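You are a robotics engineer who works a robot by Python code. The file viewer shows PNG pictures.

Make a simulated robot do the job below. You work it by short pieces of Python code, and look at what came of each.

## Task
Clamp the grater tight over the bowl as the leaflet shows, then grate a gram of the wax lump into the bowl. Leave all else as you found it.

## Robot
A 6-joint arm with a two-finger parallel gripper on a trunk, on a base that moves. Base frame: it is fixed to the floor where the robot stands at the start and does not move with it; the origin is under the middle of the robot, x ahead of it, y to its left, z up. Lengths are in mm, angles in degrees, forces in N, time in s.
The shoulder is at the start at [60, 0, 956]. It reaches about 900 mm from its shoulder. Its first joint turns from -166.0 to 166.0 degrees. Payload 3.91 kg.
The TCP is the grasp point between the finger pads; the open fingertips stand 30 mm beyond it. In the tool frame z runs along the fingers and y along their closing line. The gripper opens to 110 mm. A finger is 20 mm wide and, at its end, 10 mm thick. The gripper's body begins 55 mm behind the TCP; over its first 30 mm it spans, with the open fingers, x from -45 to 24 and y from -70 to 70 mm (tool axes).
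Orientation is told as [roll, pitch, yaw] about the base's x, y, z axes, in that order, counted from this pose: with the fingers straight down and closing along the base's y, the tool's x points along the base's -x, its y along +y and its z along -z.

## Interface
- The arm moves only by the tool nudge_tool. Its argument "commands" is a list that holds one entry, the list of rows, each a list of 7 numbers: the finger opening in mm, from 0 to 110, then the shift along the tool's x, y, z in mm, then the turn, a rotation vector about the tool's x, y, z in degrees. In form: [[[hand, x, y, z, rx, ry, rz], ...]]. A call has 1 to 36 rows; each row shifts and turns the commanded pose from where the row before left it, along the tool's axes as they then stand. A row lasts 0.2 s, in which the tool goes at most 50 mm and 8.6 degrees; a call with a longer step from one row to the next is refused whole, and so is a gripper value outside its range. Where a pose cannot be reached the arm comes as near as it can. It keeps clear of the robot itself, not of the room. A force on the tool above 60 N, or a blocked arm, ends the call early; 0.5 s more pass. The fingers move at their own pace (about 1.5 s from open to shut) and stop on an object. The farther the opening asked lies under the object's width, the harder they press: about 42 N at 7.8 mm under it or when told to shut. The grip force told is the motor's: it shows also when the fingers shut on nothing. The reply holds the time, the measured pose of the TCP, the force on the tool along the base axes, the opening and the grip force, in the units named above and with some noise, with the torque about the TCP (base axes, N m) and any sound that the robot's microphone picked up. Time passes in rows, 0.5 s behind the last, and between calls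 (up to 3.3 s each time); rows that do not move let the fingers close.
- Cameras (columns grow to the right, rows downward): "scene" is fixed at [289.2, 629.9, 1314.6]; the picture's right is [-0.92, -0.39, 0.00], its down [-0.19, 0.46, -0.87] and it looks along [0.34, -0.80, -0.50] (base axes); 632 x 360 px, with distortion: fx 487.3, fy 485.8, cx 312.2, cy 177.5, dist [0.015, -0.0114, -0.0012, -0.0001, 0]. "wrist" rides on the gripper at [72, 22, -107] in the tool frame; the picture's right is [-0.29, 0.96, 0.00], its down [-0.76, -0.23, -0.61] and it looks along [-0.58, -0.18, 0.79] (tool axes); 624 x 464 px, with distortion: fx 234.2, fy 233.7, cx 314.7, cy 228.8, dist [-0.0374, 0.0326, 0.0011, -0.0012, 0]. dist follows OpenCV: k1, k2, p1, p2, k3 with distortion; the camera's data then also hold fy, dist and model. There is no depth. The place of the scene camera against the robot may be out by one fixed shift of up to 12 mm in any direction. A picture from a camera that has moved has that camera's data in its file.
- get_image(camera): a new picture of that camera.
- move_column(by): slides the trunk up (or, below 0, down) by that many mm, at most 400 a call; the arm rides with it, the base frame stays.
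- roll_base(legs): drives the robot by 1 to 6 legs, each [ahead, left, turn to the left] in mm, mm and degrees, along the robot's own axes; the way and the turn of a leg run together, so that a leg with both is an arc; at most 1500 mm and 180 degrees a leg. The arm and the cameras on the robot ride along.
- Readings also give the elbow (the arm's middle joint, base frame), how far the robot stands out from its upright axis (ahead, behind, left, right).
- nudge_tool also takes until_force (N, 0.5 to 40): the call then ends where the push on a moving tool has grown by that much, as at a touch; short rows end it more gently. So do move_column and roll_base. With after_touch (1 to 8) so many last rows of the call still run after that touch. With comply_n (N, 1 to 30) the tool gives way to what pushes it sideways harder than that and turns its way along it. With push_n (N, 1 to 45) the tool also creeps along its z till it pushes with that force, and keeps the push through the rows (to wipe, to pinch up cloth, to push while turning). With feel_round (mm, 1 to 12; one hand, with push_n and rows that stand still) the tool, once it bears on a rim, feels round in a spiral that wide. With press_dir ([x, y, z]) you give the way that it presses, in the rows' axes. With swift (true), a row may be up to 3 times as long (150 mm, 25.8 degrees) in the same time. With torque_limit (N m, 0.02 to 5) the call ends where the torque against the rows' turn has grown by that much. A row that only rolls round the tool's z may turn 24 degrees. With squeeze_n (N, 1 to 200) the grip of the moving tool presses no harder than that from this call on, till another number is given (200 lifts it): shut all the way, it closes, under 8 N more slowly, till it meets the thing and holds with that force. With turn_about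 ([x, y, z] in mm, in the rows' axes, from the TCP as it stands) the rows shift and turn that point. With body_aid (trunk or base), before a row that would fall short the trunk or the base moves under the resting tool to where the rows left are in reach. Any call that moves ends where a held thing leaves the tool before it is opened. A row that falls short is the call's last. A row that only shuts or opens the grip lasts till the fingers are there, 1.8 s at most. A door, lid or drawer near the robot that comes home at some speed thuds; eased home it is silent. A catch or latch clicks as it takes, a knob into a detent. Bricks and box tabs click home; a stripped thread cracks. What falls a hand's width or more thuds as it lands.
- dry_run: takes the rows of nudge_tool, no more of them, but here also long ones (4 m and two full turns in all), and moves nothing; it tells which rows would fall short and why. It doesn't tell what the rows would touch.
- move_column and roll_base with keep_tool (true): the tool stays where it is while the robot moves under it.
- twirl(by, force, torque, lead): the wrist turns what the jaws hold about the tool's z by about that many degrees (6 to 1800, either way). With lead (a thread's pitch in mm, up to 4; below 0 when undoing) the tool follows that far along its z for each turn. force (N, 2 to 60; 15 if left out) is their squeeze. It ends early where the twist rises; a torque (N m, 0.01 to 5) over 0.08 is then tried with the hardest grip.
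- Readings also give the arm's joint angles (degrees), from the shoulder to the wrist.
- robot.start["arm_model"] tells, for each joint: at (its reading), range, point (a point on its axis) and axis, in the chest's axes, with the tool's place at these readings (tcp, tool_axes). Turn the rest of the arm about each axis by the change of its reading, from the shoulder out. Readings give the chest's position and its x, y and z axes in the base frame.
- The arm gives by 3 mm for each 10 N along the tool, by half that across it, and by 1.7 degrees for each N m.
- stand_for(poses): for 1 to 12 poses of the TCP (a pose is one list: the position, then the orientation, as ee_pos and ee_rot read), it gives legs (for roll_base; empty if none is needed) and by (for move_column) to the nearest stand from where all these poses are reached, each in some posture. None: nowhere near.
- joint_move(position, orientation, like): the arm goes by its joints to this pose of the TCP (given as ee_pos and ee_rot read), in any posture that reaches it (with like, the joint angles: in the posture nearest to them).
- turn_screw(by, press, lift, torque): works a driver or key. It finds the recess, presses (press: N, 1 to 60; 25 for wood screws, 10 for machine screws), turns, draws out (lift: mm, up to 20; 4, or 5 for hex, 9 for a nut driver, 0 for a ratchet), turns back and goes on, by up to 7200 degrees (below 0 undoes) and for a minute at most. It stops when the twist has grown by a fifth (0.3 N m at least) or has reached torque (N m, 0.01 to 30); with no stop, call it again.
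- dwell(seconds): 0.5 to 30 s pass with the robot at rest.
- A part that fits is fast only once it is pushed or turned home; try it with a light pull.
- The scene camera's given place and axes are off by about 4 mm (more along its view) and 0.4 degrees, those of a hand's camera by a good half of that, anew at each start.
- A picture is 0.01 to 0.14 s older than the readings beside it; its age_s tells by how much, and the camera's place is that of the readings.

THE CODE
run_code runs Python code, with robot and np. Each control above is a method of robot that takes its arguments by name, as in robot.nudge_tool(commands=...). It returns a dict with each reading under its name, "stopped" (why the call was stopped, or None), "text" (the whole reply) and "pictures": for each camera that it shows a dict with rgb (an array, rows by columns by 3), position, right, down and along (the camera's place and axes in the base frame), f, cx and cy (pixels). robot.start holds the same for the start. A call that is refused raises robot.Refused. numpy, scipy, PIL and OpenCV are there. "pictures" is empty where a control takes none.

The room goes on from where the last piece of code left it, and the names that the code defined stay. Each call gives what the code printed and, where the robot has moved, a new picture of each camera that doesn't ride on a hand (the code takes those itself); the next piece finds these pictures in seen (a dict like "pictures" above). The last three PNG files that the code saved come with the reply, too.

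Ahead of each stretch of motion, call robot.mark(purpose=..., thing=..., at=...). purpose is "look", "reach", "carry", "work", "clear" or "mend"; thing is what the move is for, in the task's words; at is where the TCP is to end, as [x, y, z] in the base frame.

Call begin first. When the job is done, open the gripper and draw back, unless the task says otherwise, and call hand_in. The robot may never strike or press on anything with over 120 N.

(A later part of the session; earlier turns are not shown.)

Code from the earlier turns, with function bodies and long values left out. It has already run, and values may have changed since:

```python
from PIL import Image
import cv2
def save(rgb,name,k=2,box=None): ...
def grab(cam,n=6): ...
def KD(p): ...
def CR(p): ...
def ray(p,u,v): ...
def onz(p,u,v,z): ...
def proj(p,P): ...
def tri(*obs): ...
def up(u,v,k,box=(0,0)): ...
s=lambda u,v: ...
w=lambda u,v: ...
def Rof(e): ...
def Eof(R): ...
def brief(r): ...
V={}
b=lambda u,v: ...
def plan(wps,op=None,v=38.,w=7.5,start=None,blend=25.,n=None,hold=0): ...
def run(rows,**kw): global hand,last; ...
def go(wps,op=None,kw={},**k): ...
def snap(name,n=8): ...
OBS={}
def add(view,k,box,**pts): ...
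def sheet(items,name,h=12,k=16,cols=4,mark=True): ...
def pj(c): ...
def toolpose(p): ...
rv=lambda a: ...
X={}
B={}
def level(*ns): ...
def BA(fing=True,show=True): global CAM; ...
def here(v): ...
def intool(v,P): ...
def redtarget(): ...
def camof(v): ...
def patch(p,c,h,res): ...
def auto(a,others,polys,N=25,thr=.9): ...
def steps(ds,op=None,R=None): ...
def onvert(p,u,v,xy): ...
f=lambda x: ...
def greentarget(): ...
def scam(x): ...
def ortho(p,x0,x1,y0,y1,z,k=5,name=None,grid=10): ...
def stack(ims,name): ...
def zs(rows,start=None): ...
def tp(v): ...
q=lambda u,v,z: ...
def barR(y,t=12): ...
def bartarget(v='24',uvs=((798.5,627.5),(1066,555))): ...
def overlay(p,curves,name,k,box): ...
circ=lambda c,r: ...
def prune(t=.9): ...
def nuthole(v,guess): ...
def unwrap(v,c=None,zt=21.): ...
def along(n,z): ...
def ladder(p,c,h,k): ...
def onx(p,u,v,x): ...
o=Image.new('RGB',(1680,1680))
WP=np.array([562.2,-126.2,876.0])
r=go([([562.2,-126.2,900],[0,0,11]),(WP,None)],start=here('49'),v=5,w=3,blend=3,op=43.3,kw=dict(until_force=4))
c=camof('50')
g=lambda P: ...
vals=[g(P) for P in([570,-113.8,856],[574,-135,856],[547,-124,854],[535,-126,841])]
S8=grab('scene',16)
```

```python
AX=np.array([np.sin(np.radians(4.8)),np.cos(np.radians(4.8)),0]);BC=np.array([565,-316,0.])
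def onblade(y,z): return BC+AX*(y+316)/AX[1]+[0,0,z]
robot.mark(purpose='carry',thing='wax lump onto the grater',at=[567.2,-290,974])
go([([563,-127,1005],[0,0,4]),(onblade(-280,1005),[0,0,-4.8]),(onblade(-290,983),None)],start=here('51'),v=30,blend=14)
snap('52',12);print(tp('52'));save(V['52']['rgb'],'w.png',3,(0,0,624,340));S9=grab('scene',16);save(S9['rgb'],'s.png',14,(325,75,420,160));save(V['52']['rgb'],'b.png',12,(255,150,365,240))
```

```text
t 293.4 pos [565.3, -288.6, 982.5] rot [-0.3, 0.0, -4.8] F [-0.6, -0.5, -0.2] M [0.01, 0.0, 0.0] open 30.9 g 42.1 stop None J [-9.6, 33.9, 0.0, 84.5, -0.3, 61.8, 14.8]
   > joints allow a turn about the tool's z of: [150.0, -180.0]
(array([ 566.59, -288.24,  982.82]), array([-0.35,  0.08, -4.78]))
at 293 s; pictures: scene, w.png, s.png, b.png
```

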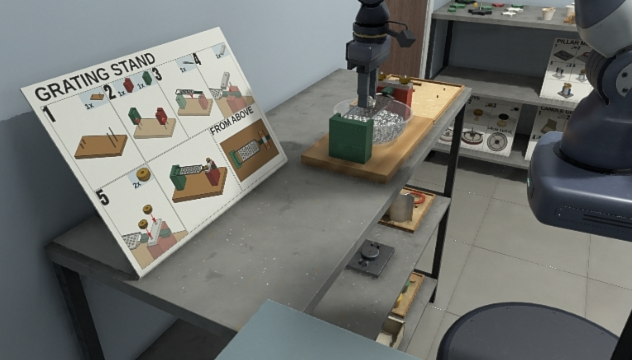

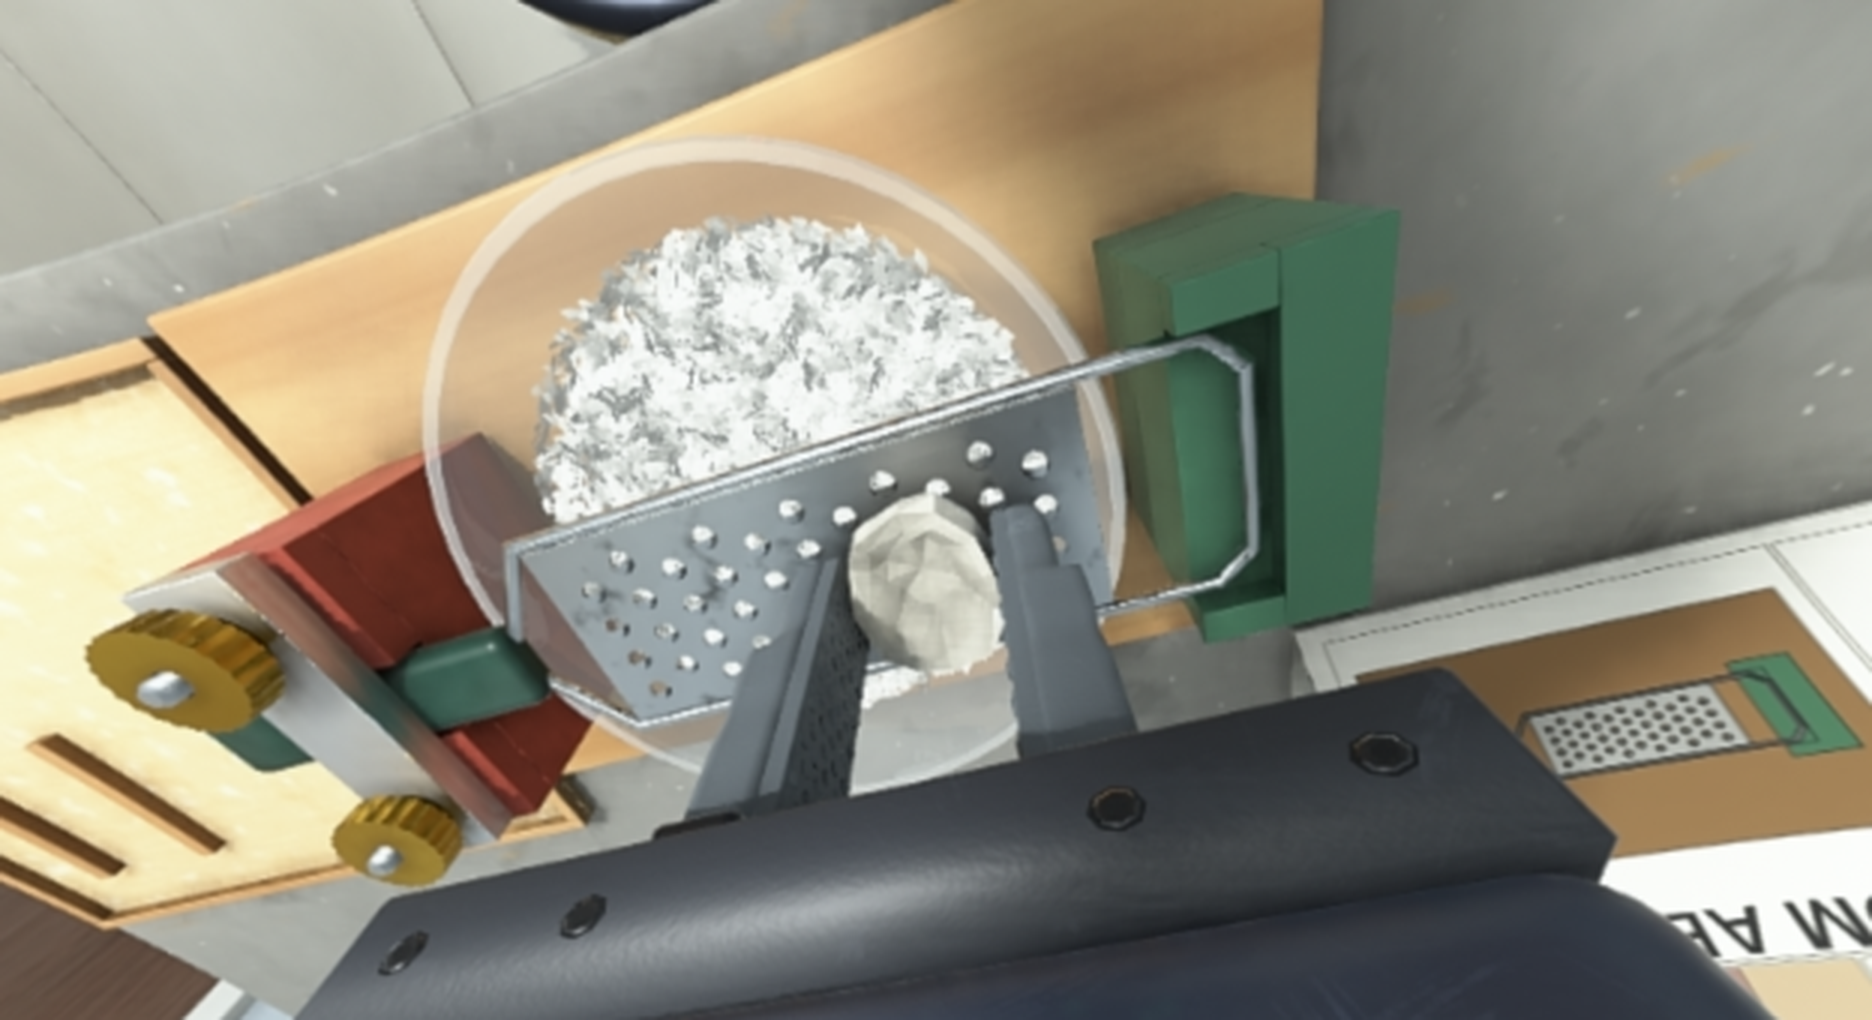

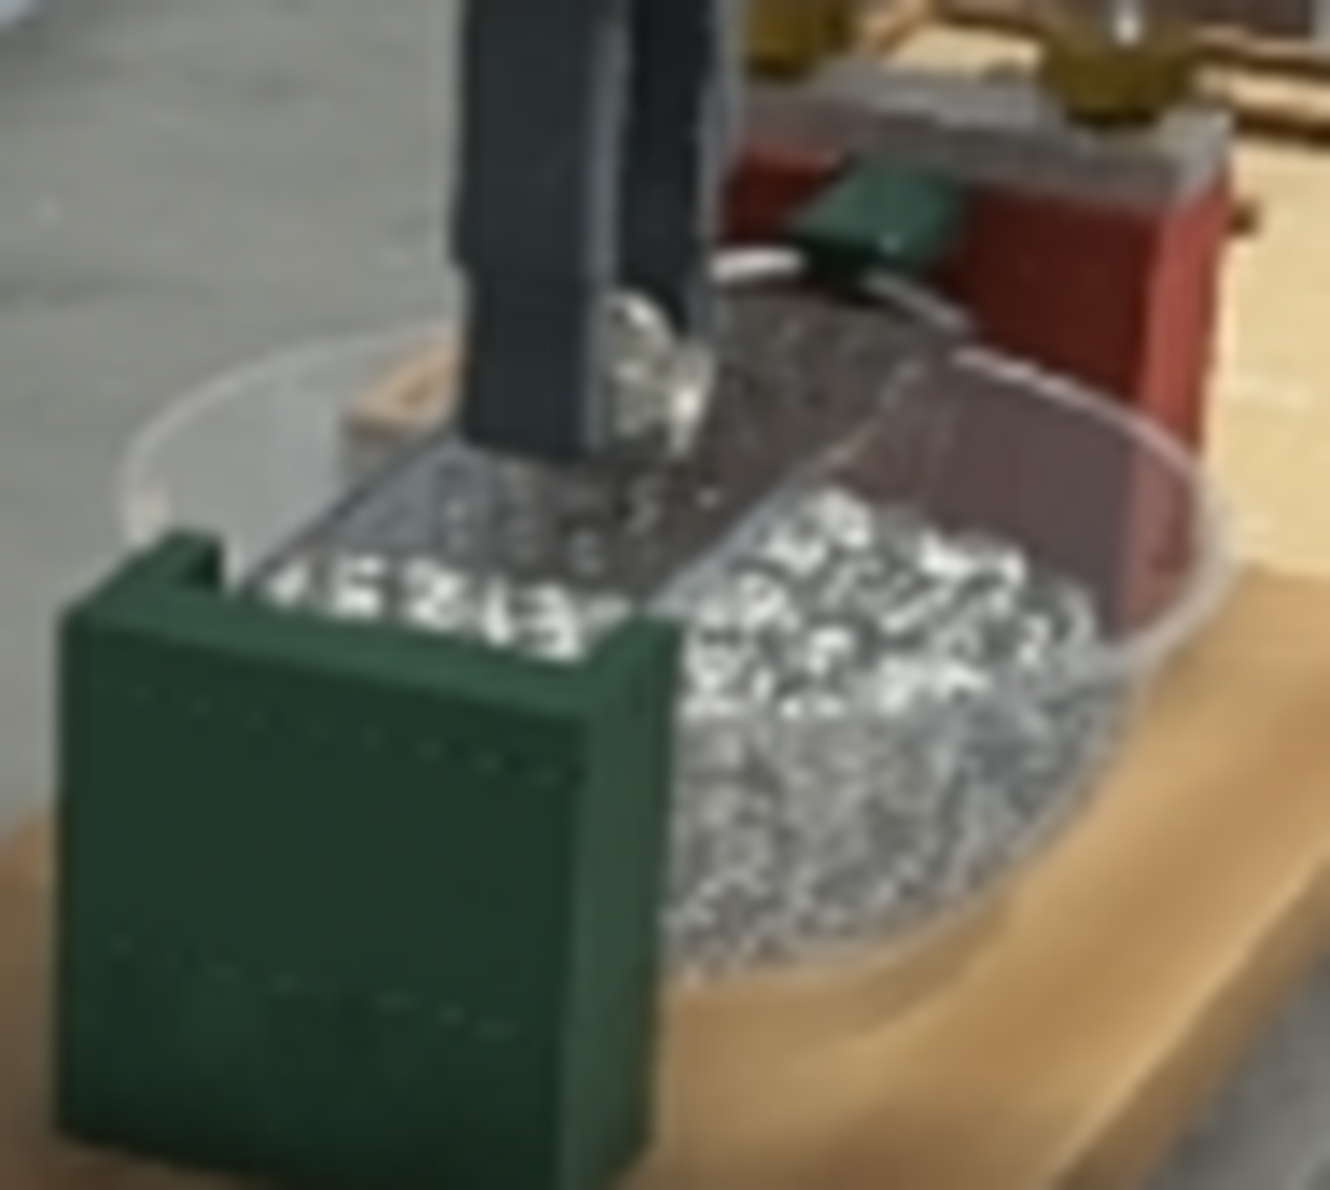

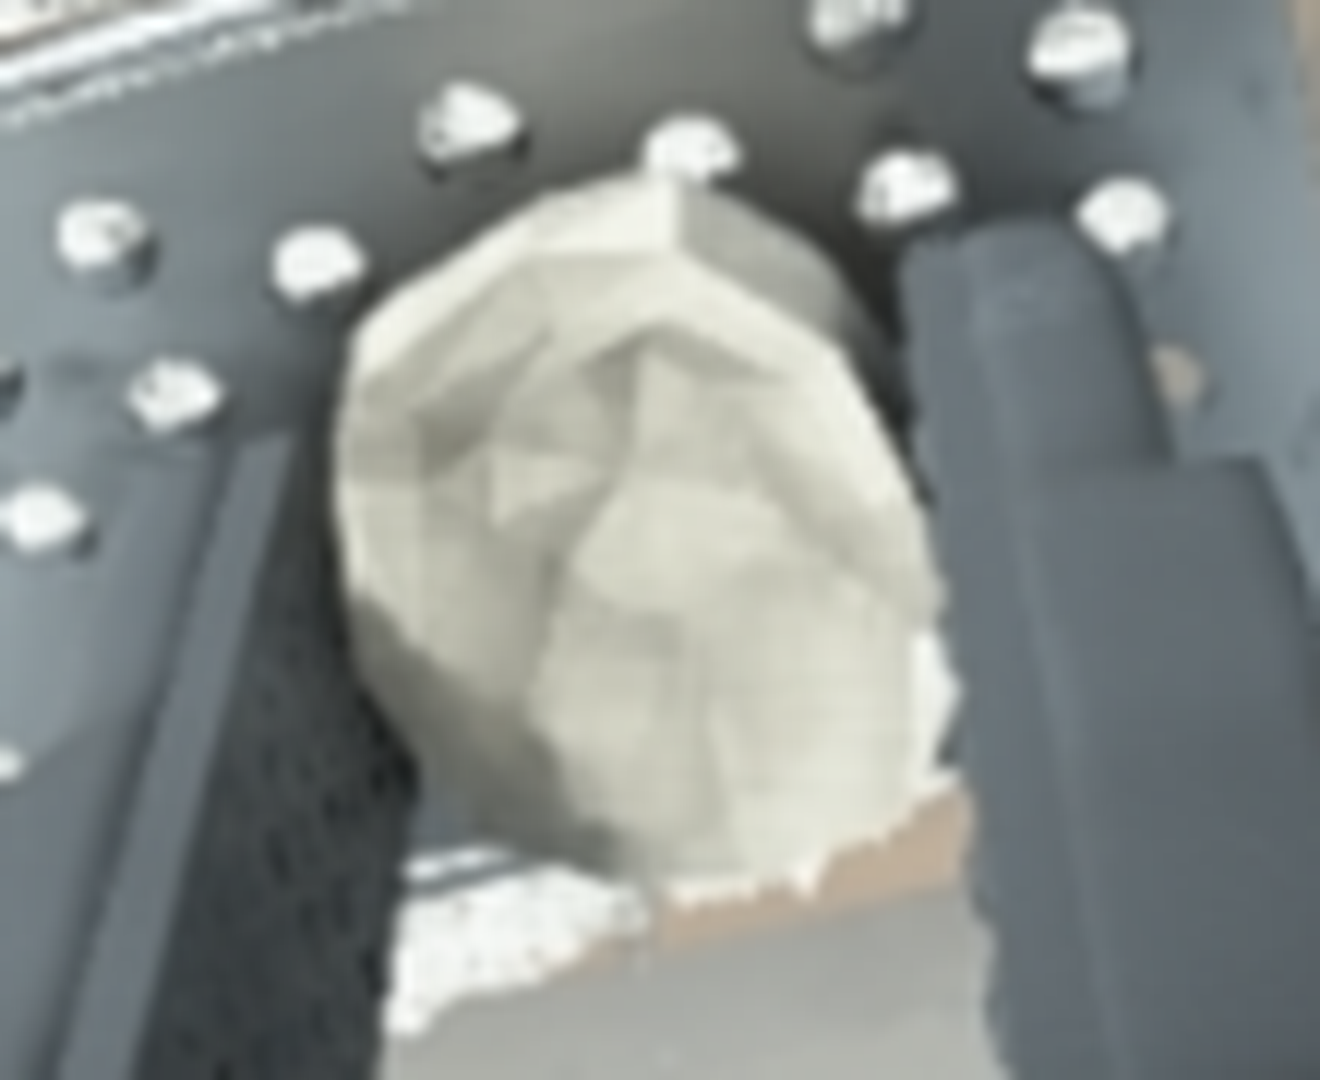

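```python
run(steps([[0.5,-0.5,-2,0.3,0,0],[0,0,-2]]+[[0,0,-1]]*10,R=toolpose(V['52'])[1]),until_force=3)
snap('53',12);print(tp('53'))
robot.mark(purpose='work',thing='wax lump, grated into the bowl',at=[567.2,-290,972])
run([[10,0,0,0,0,0,0]]*5,push_n=8)
snap('54',16);print(tp('54'));save(V['54']['rgb'],'w.png',3,(0,0,624,340));S10=grab('scene',16);save(S10['rgb'],'s.png',14,(325,75,420,160));save(V['54']['rgb'],'b.png',12,(255,150,365,240))
```

```text
t 295.4 pos [568.2, -290.0, 977.4] rot [0.1, 0.3, -4.7] F [0.3, -0.2, 0.9] M [-0.01, 0.02, -0.03] open 30.9 g 42.4 stop stopped in row 7: the force on the tool changed by as much as was asked; the commanded pose now lies on the row's line, as far along as the tool got J [-9.4, 34.5, 0.0, 84.6, 0.2, 61.1, 14.3]
   > joints allow a turn about the tool's z of: [150.0, -180.0]
   > stopped in row 7: the force on the tool changed by as much as was asked; the commanded pose now lies on the row's line, as far along as the tool got
(array([ 567.72, -289.05,  978.09]), array([ 0.16,  0.32, -4.72]))
t 296.5 pos [568.2, -289.9, 977.1] rot [0.1, 0.0, -4.8] F [-0.7, -1.0, 8.5] M [0.02, 0.0, 0.03] open 30.9 g 41.7 stop None J [-9.5, 34.5, 0.0, 84.7, 0.1, 60.7, 14.4]
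   > mean force: [-0.34, -0.51, 7.18]
   > joints allow a turn about the tool's z of: [150.0, -180.0]
(array([ 567.84, -289.53,  976.52]), array([ 0.12, -0.04, -4.79]))
at 297 s; pictures: scene, w.png, s.png, b.png
```

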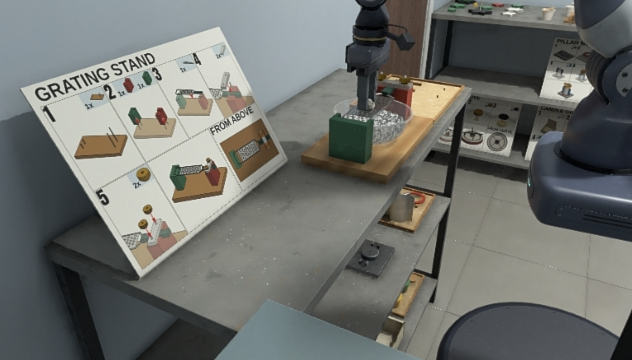

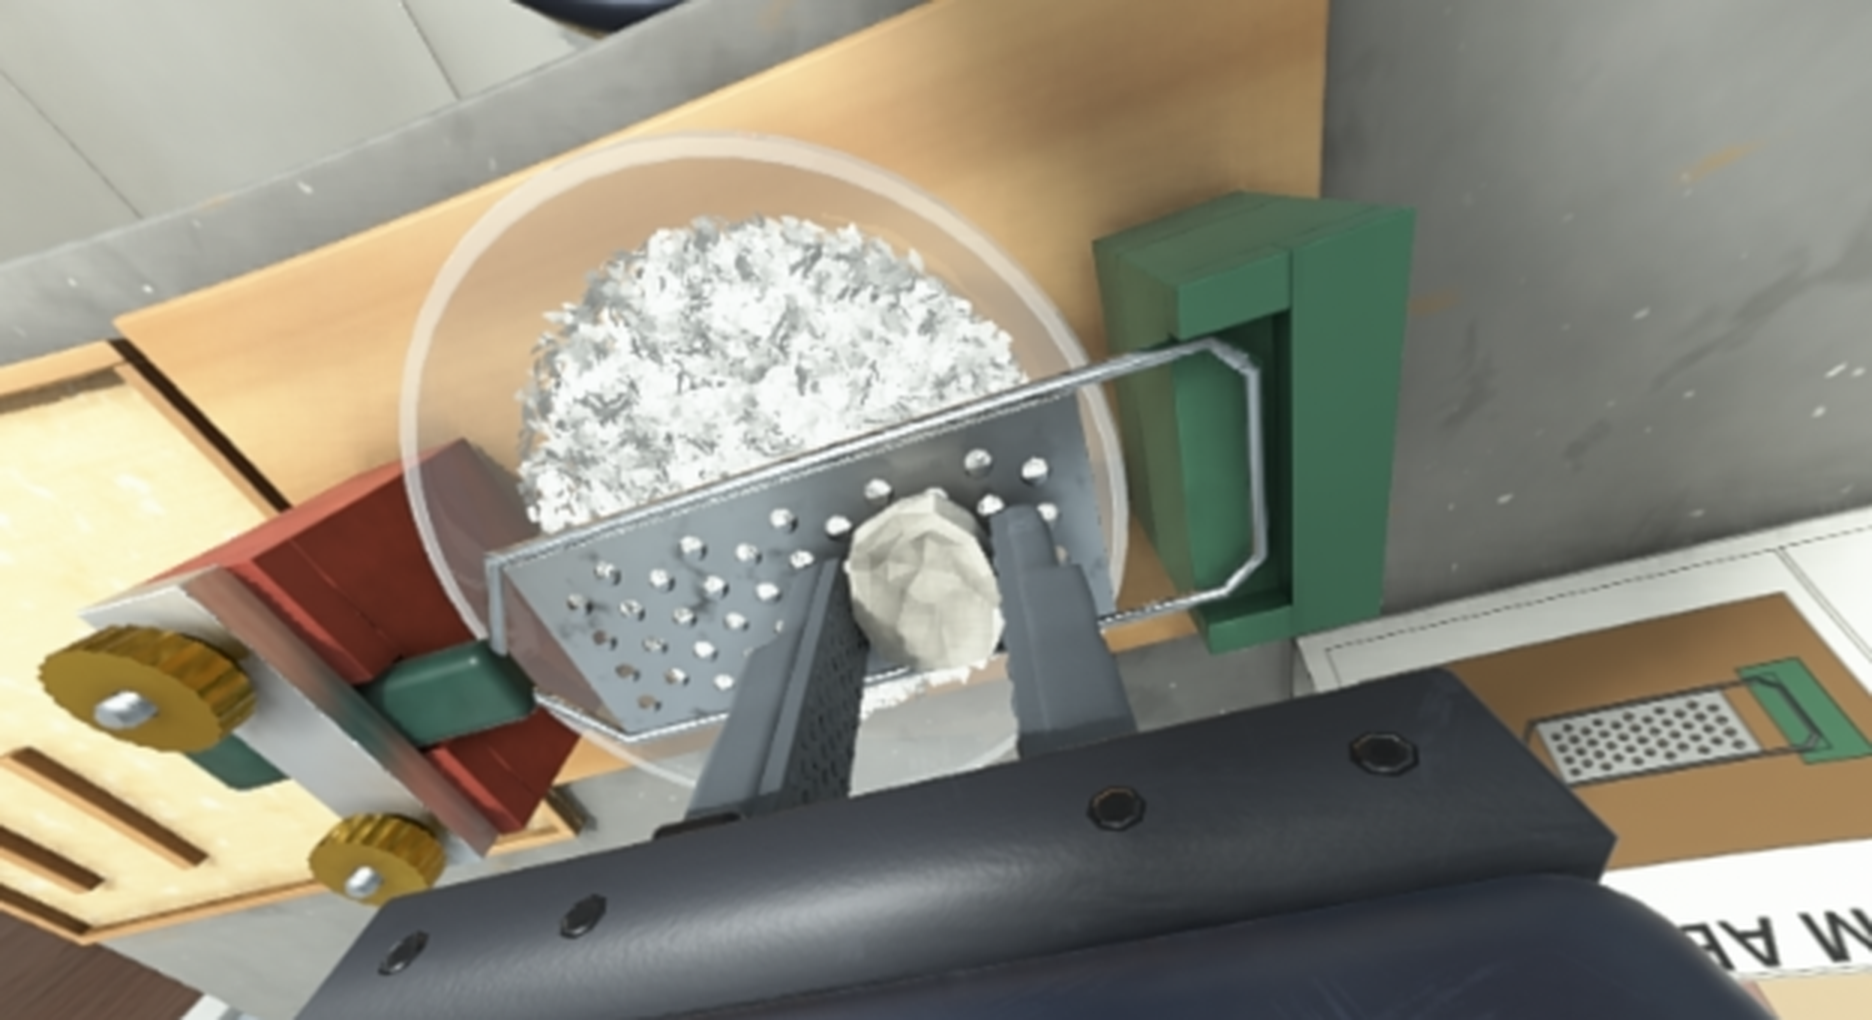

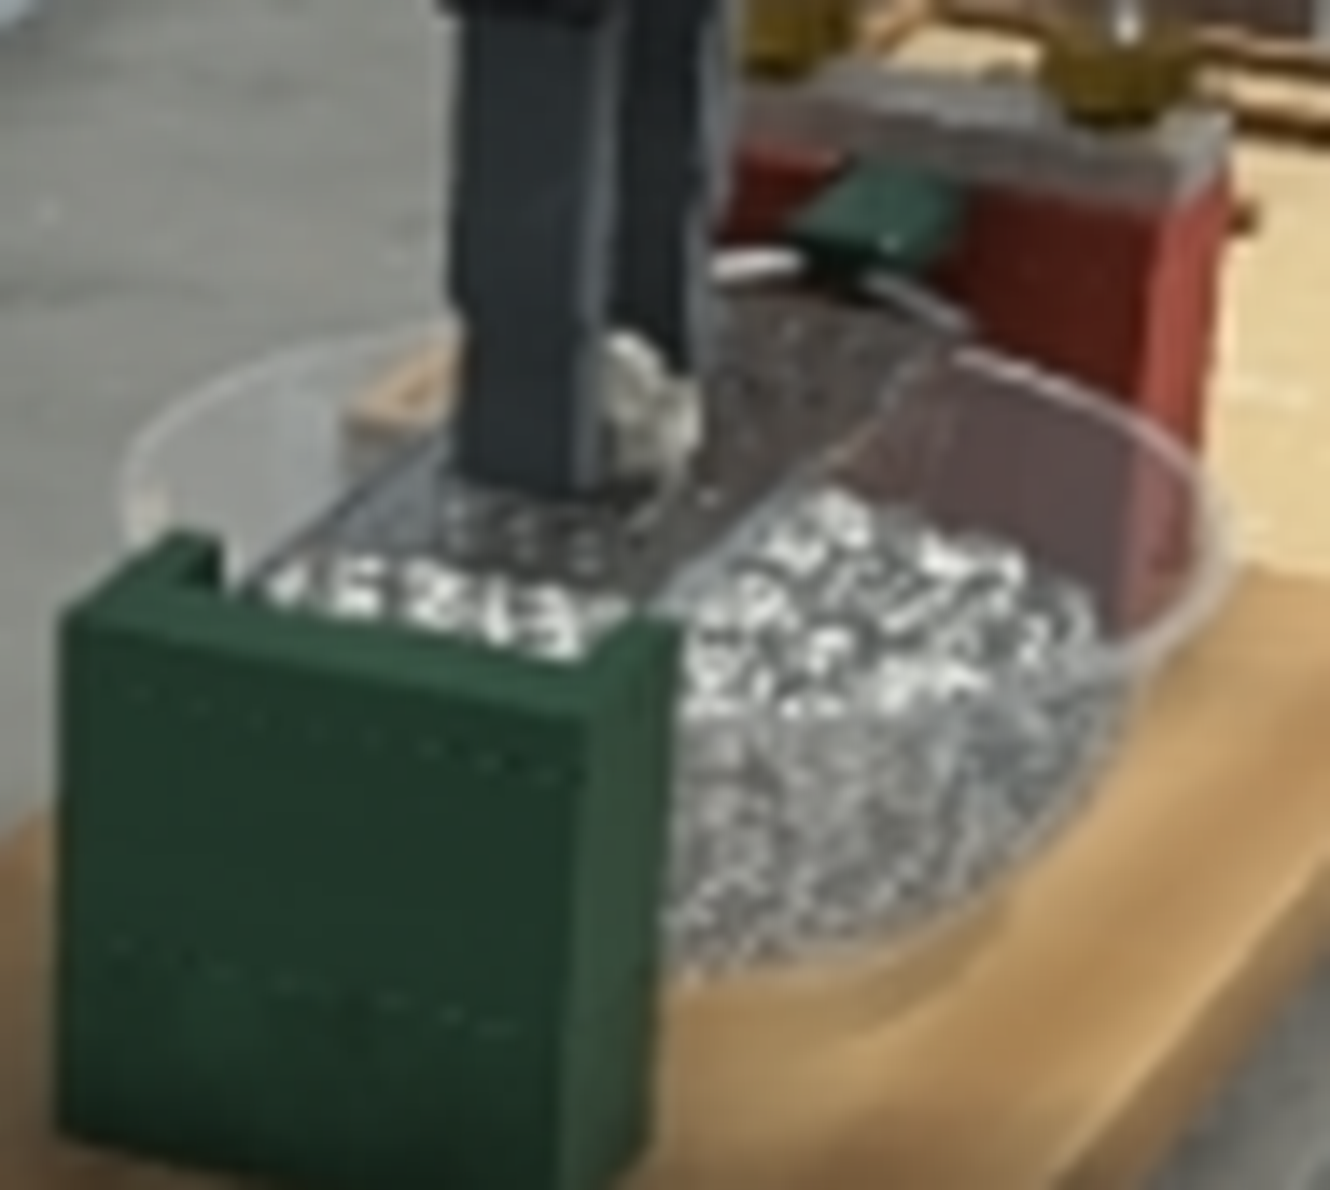

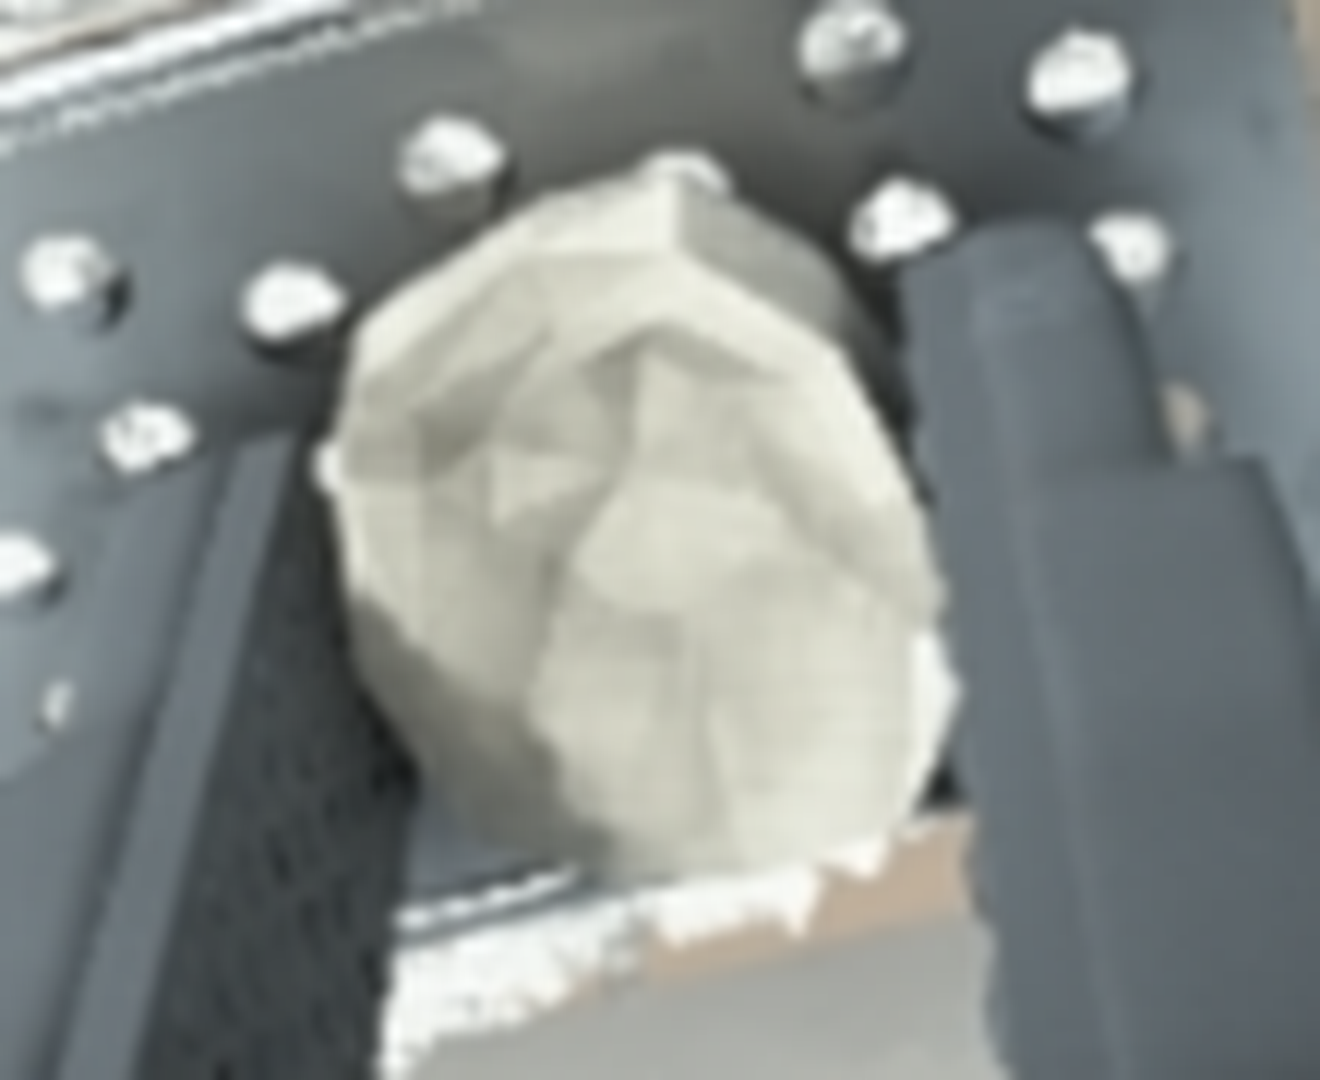

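```python
def strokes(n,prof=(8,16,16,16,8)):
    return ([[10,0,-a,0,0,0,0] for a in prof]+[[10,0,a,0,0,0,0] for a in prof])*n
run(strokes(3)+[[10,0,0,0,0,0,0]]*2,push_n=8)
snap('55',16);print(tp('55'));save(V['55']['rgb'],'w.png',3,(0,0,624,340));S11=grab('scene',16);save(S11['rgb'],'s.png',14,(325,75,420,160));save(V['55']['rgb'],'b.png',12,(255,150,365,240))
```

```text
t 303.1 pos [567.6, -290.1, 978.0] rot [-0.2, 0.1, -4.8] F [0.2, -2.3, 5.4] M [-0.06, 0.0, 0.01] open 30.5 g 41.8 stop None J [-9.4, 34.5, 0.0, 84.7, -0.1, 60.8, 14.4]
   > mean force: [-0.02, -2.5, 8.15]
   > joints allow a turn about the tool's z of: [150.0, -180.0]
(array([ 567.1 , -290.  ,  977.72]), array([-0.13,  0.08, -4.79]))
at 303 s; pictures: scene, w.png, s.png, b.png
```

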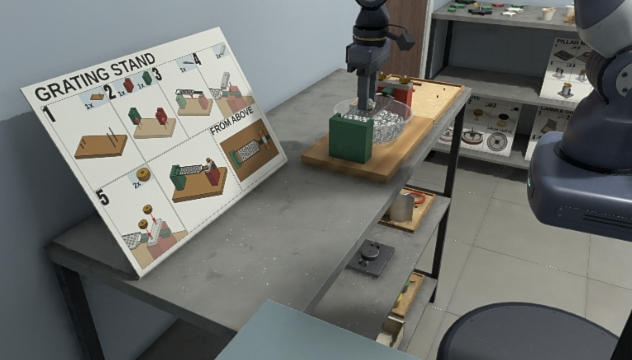

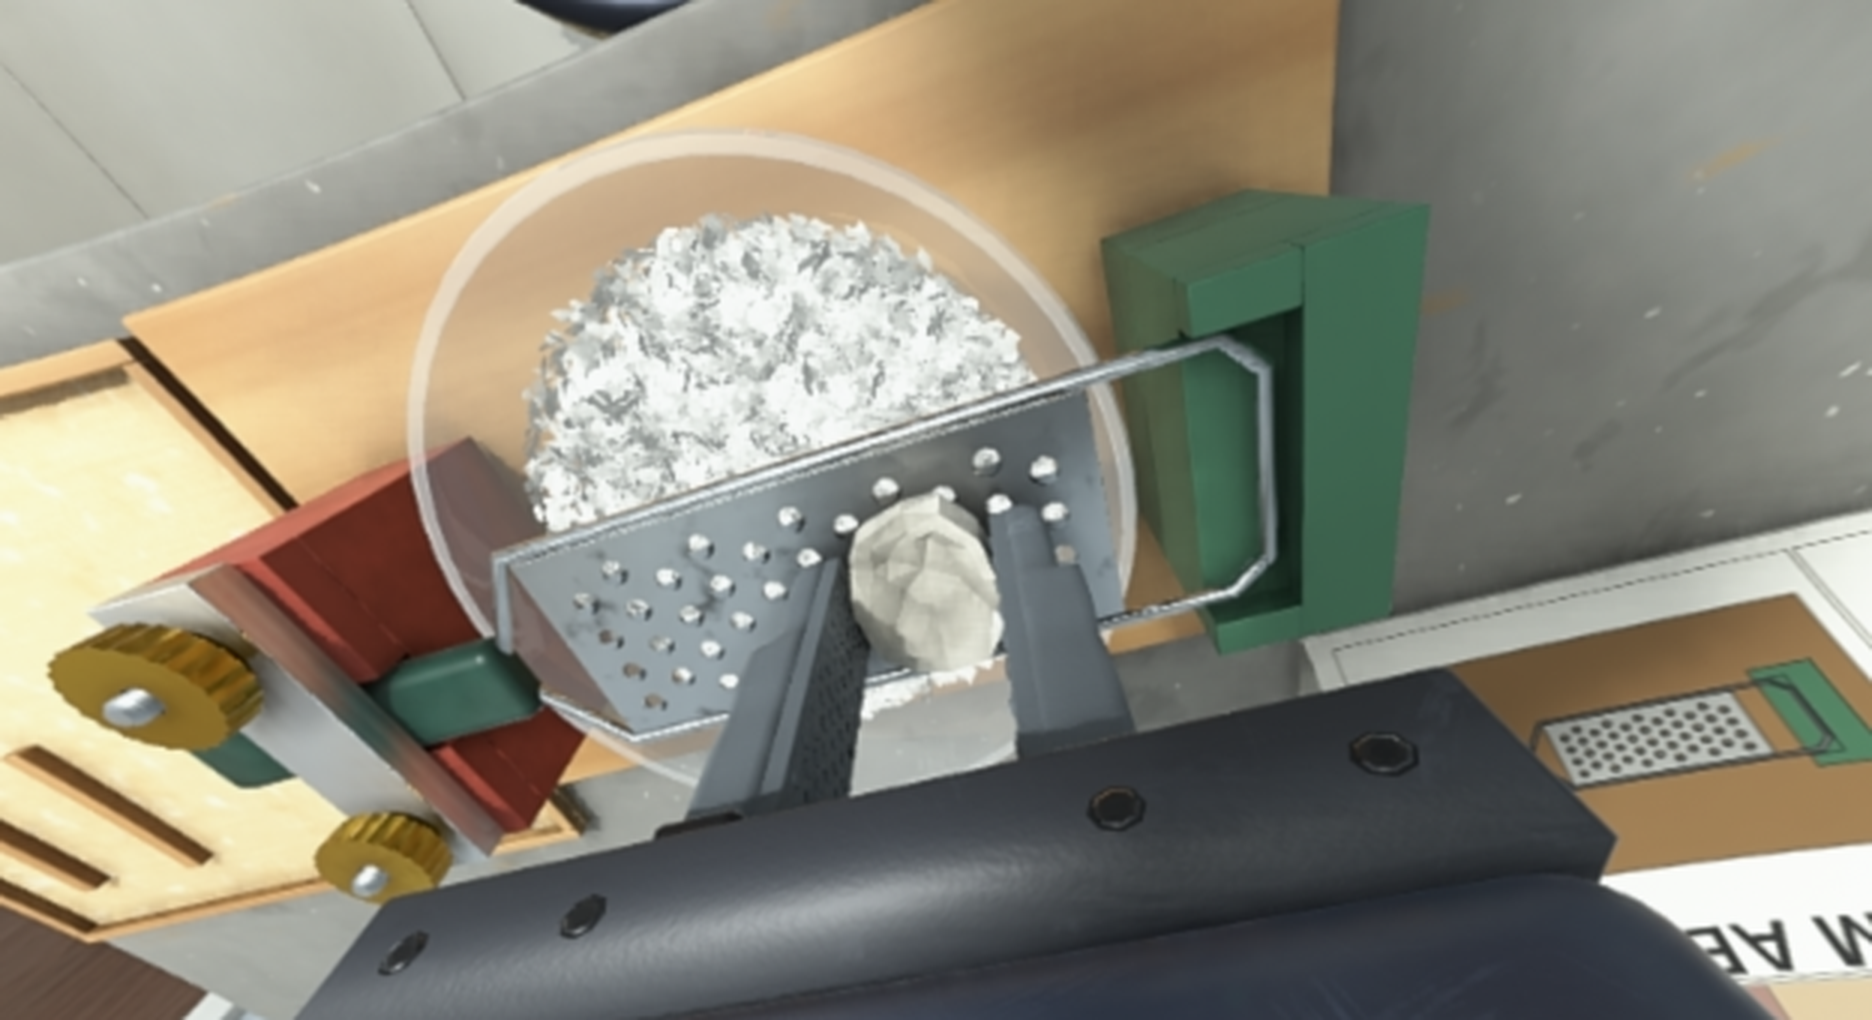

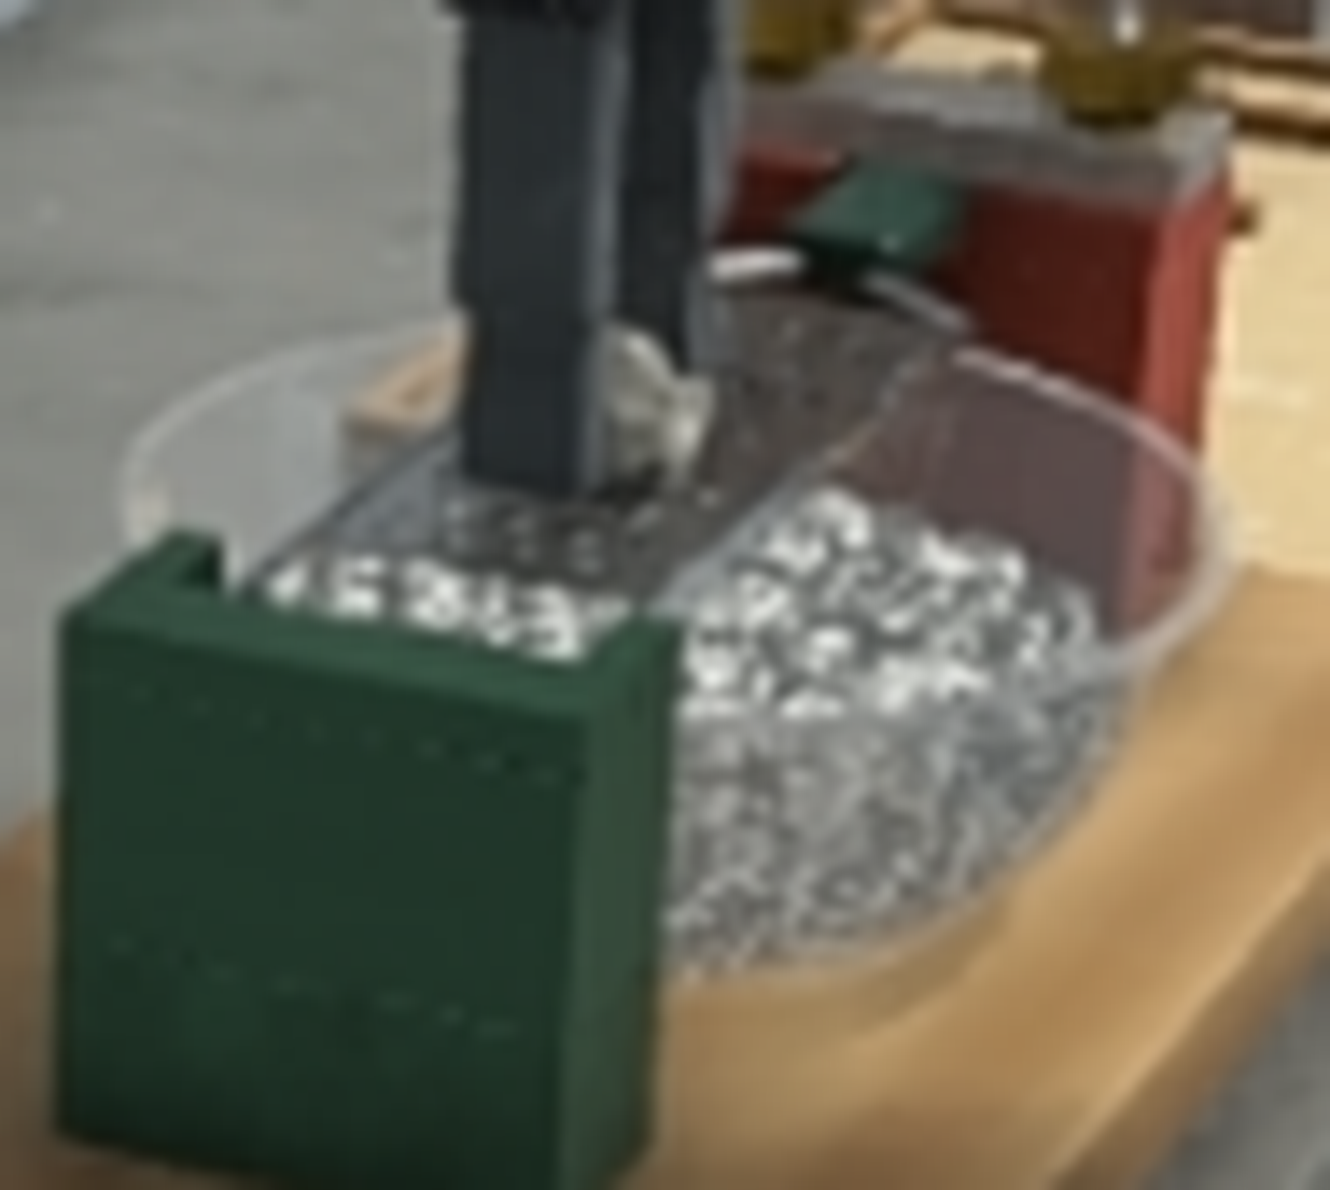

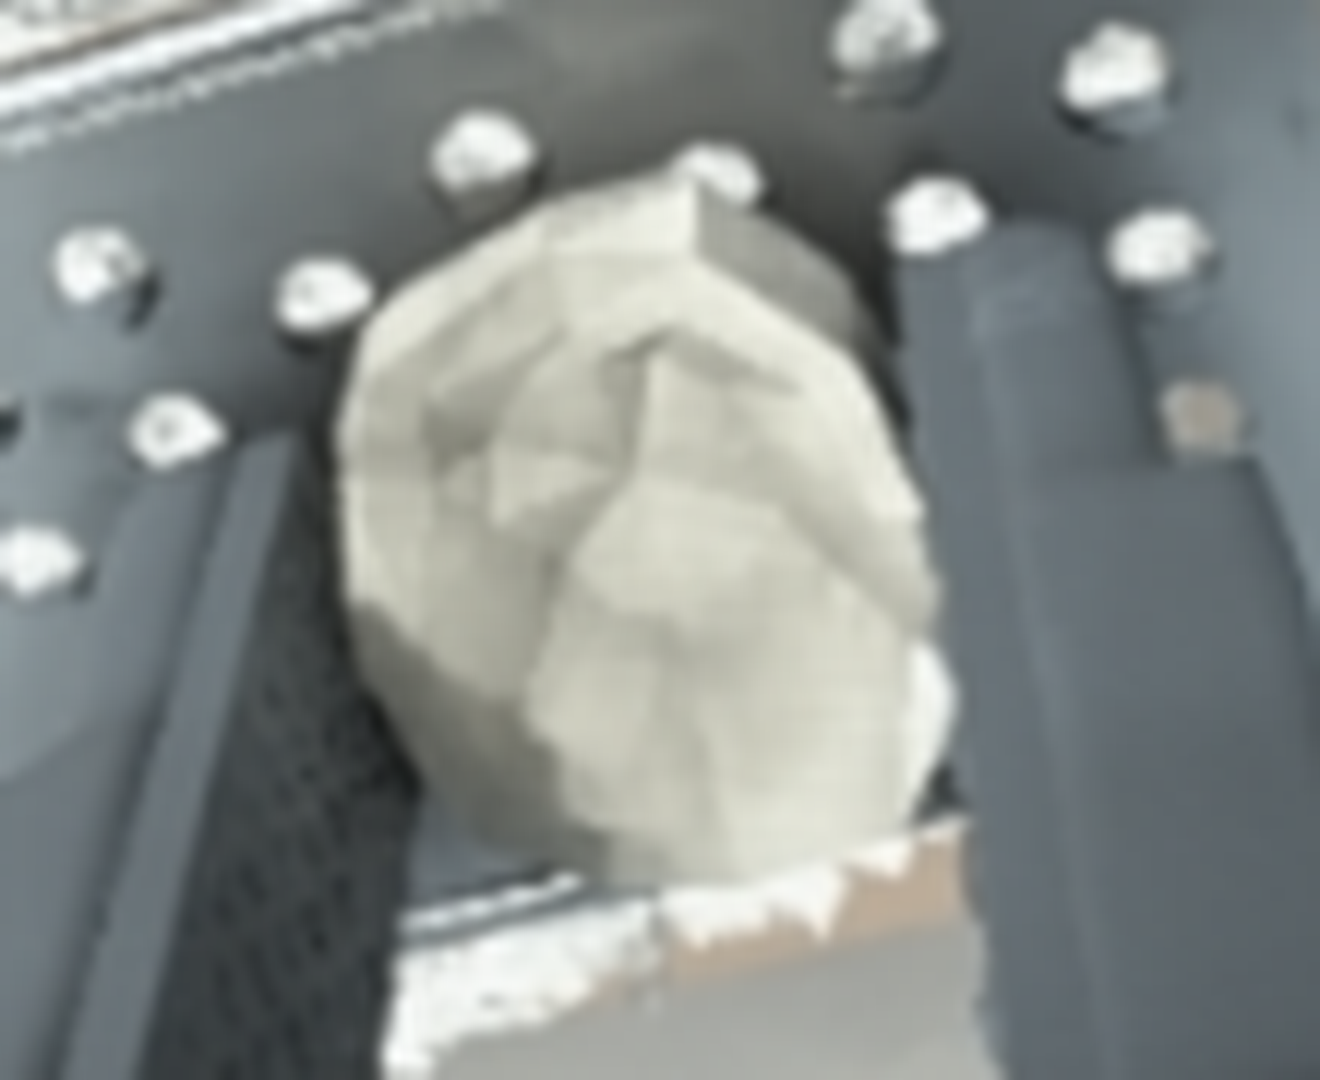

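```python
S11=grab('scene',40)
def gray(p): return p['rgb'].mean(2).astype(np.float32)
def diffim(a,b,box,k=12,g=4):
    A,Bq=gray(a),gray(b);Bq=Bq*np.median(A)/np.median(Bq);d=np.clip(128+g*(Bq-A),0,255).astype(np.uint8)
    im=Image.fromarray(d).crop(box);return im.resize((im.width*k,im.height*k),Image.NEAREST).convert('RGB')
box=(325,90,420,150)
stack([diffim(S9,S10,box),diffim(S10,S11,box)],'a.png')
def shift(a,b,box):
    A=cv2.GaussianBlur(gray(a),(0,0),.8);Bq=cv2.GaussianBlur(gray(b),(0,0),.8);M=(A+Bq)/2
    k=np.array([[1,-8,0,8,-1]])/12.;gx=cv2.filter2D(M,-1,k);gy=cv2.filter2D(M,-1,k.T);s=np.s_[box[1]:box[3],box[0]:box[2]]
    J=np.c_[-gx[s].ravel(),-gy[s].ravel(),M[s].ravel(),np.ones(M[s].size)];x,*_=np.linalg.lstsq(J,(Bq-A)[s].ravel(),rcond=None);return x[:2].round(3).tolist()
for n,b in dict(top=(380,114,402,124),front=(347,116,368,119),side=(376,129,396,140),green=(326,135,340,160),nut=(396,72,414,92)).items():print(n,shift(S9,S10,b),shift(S10,S11,b))
```

```text
top [0.001, 0.001] [0.029, -0.023]
front [-0.005, 0.041] [0.057, 0.011]
side [0.002, -0.0] [0.012, -0.063]
green [0.004, -0.023] [-0.001, -0.014]
nut [0.044, 0.001] [0.0, -0.0]
at 303 s; pictures: a.png
```

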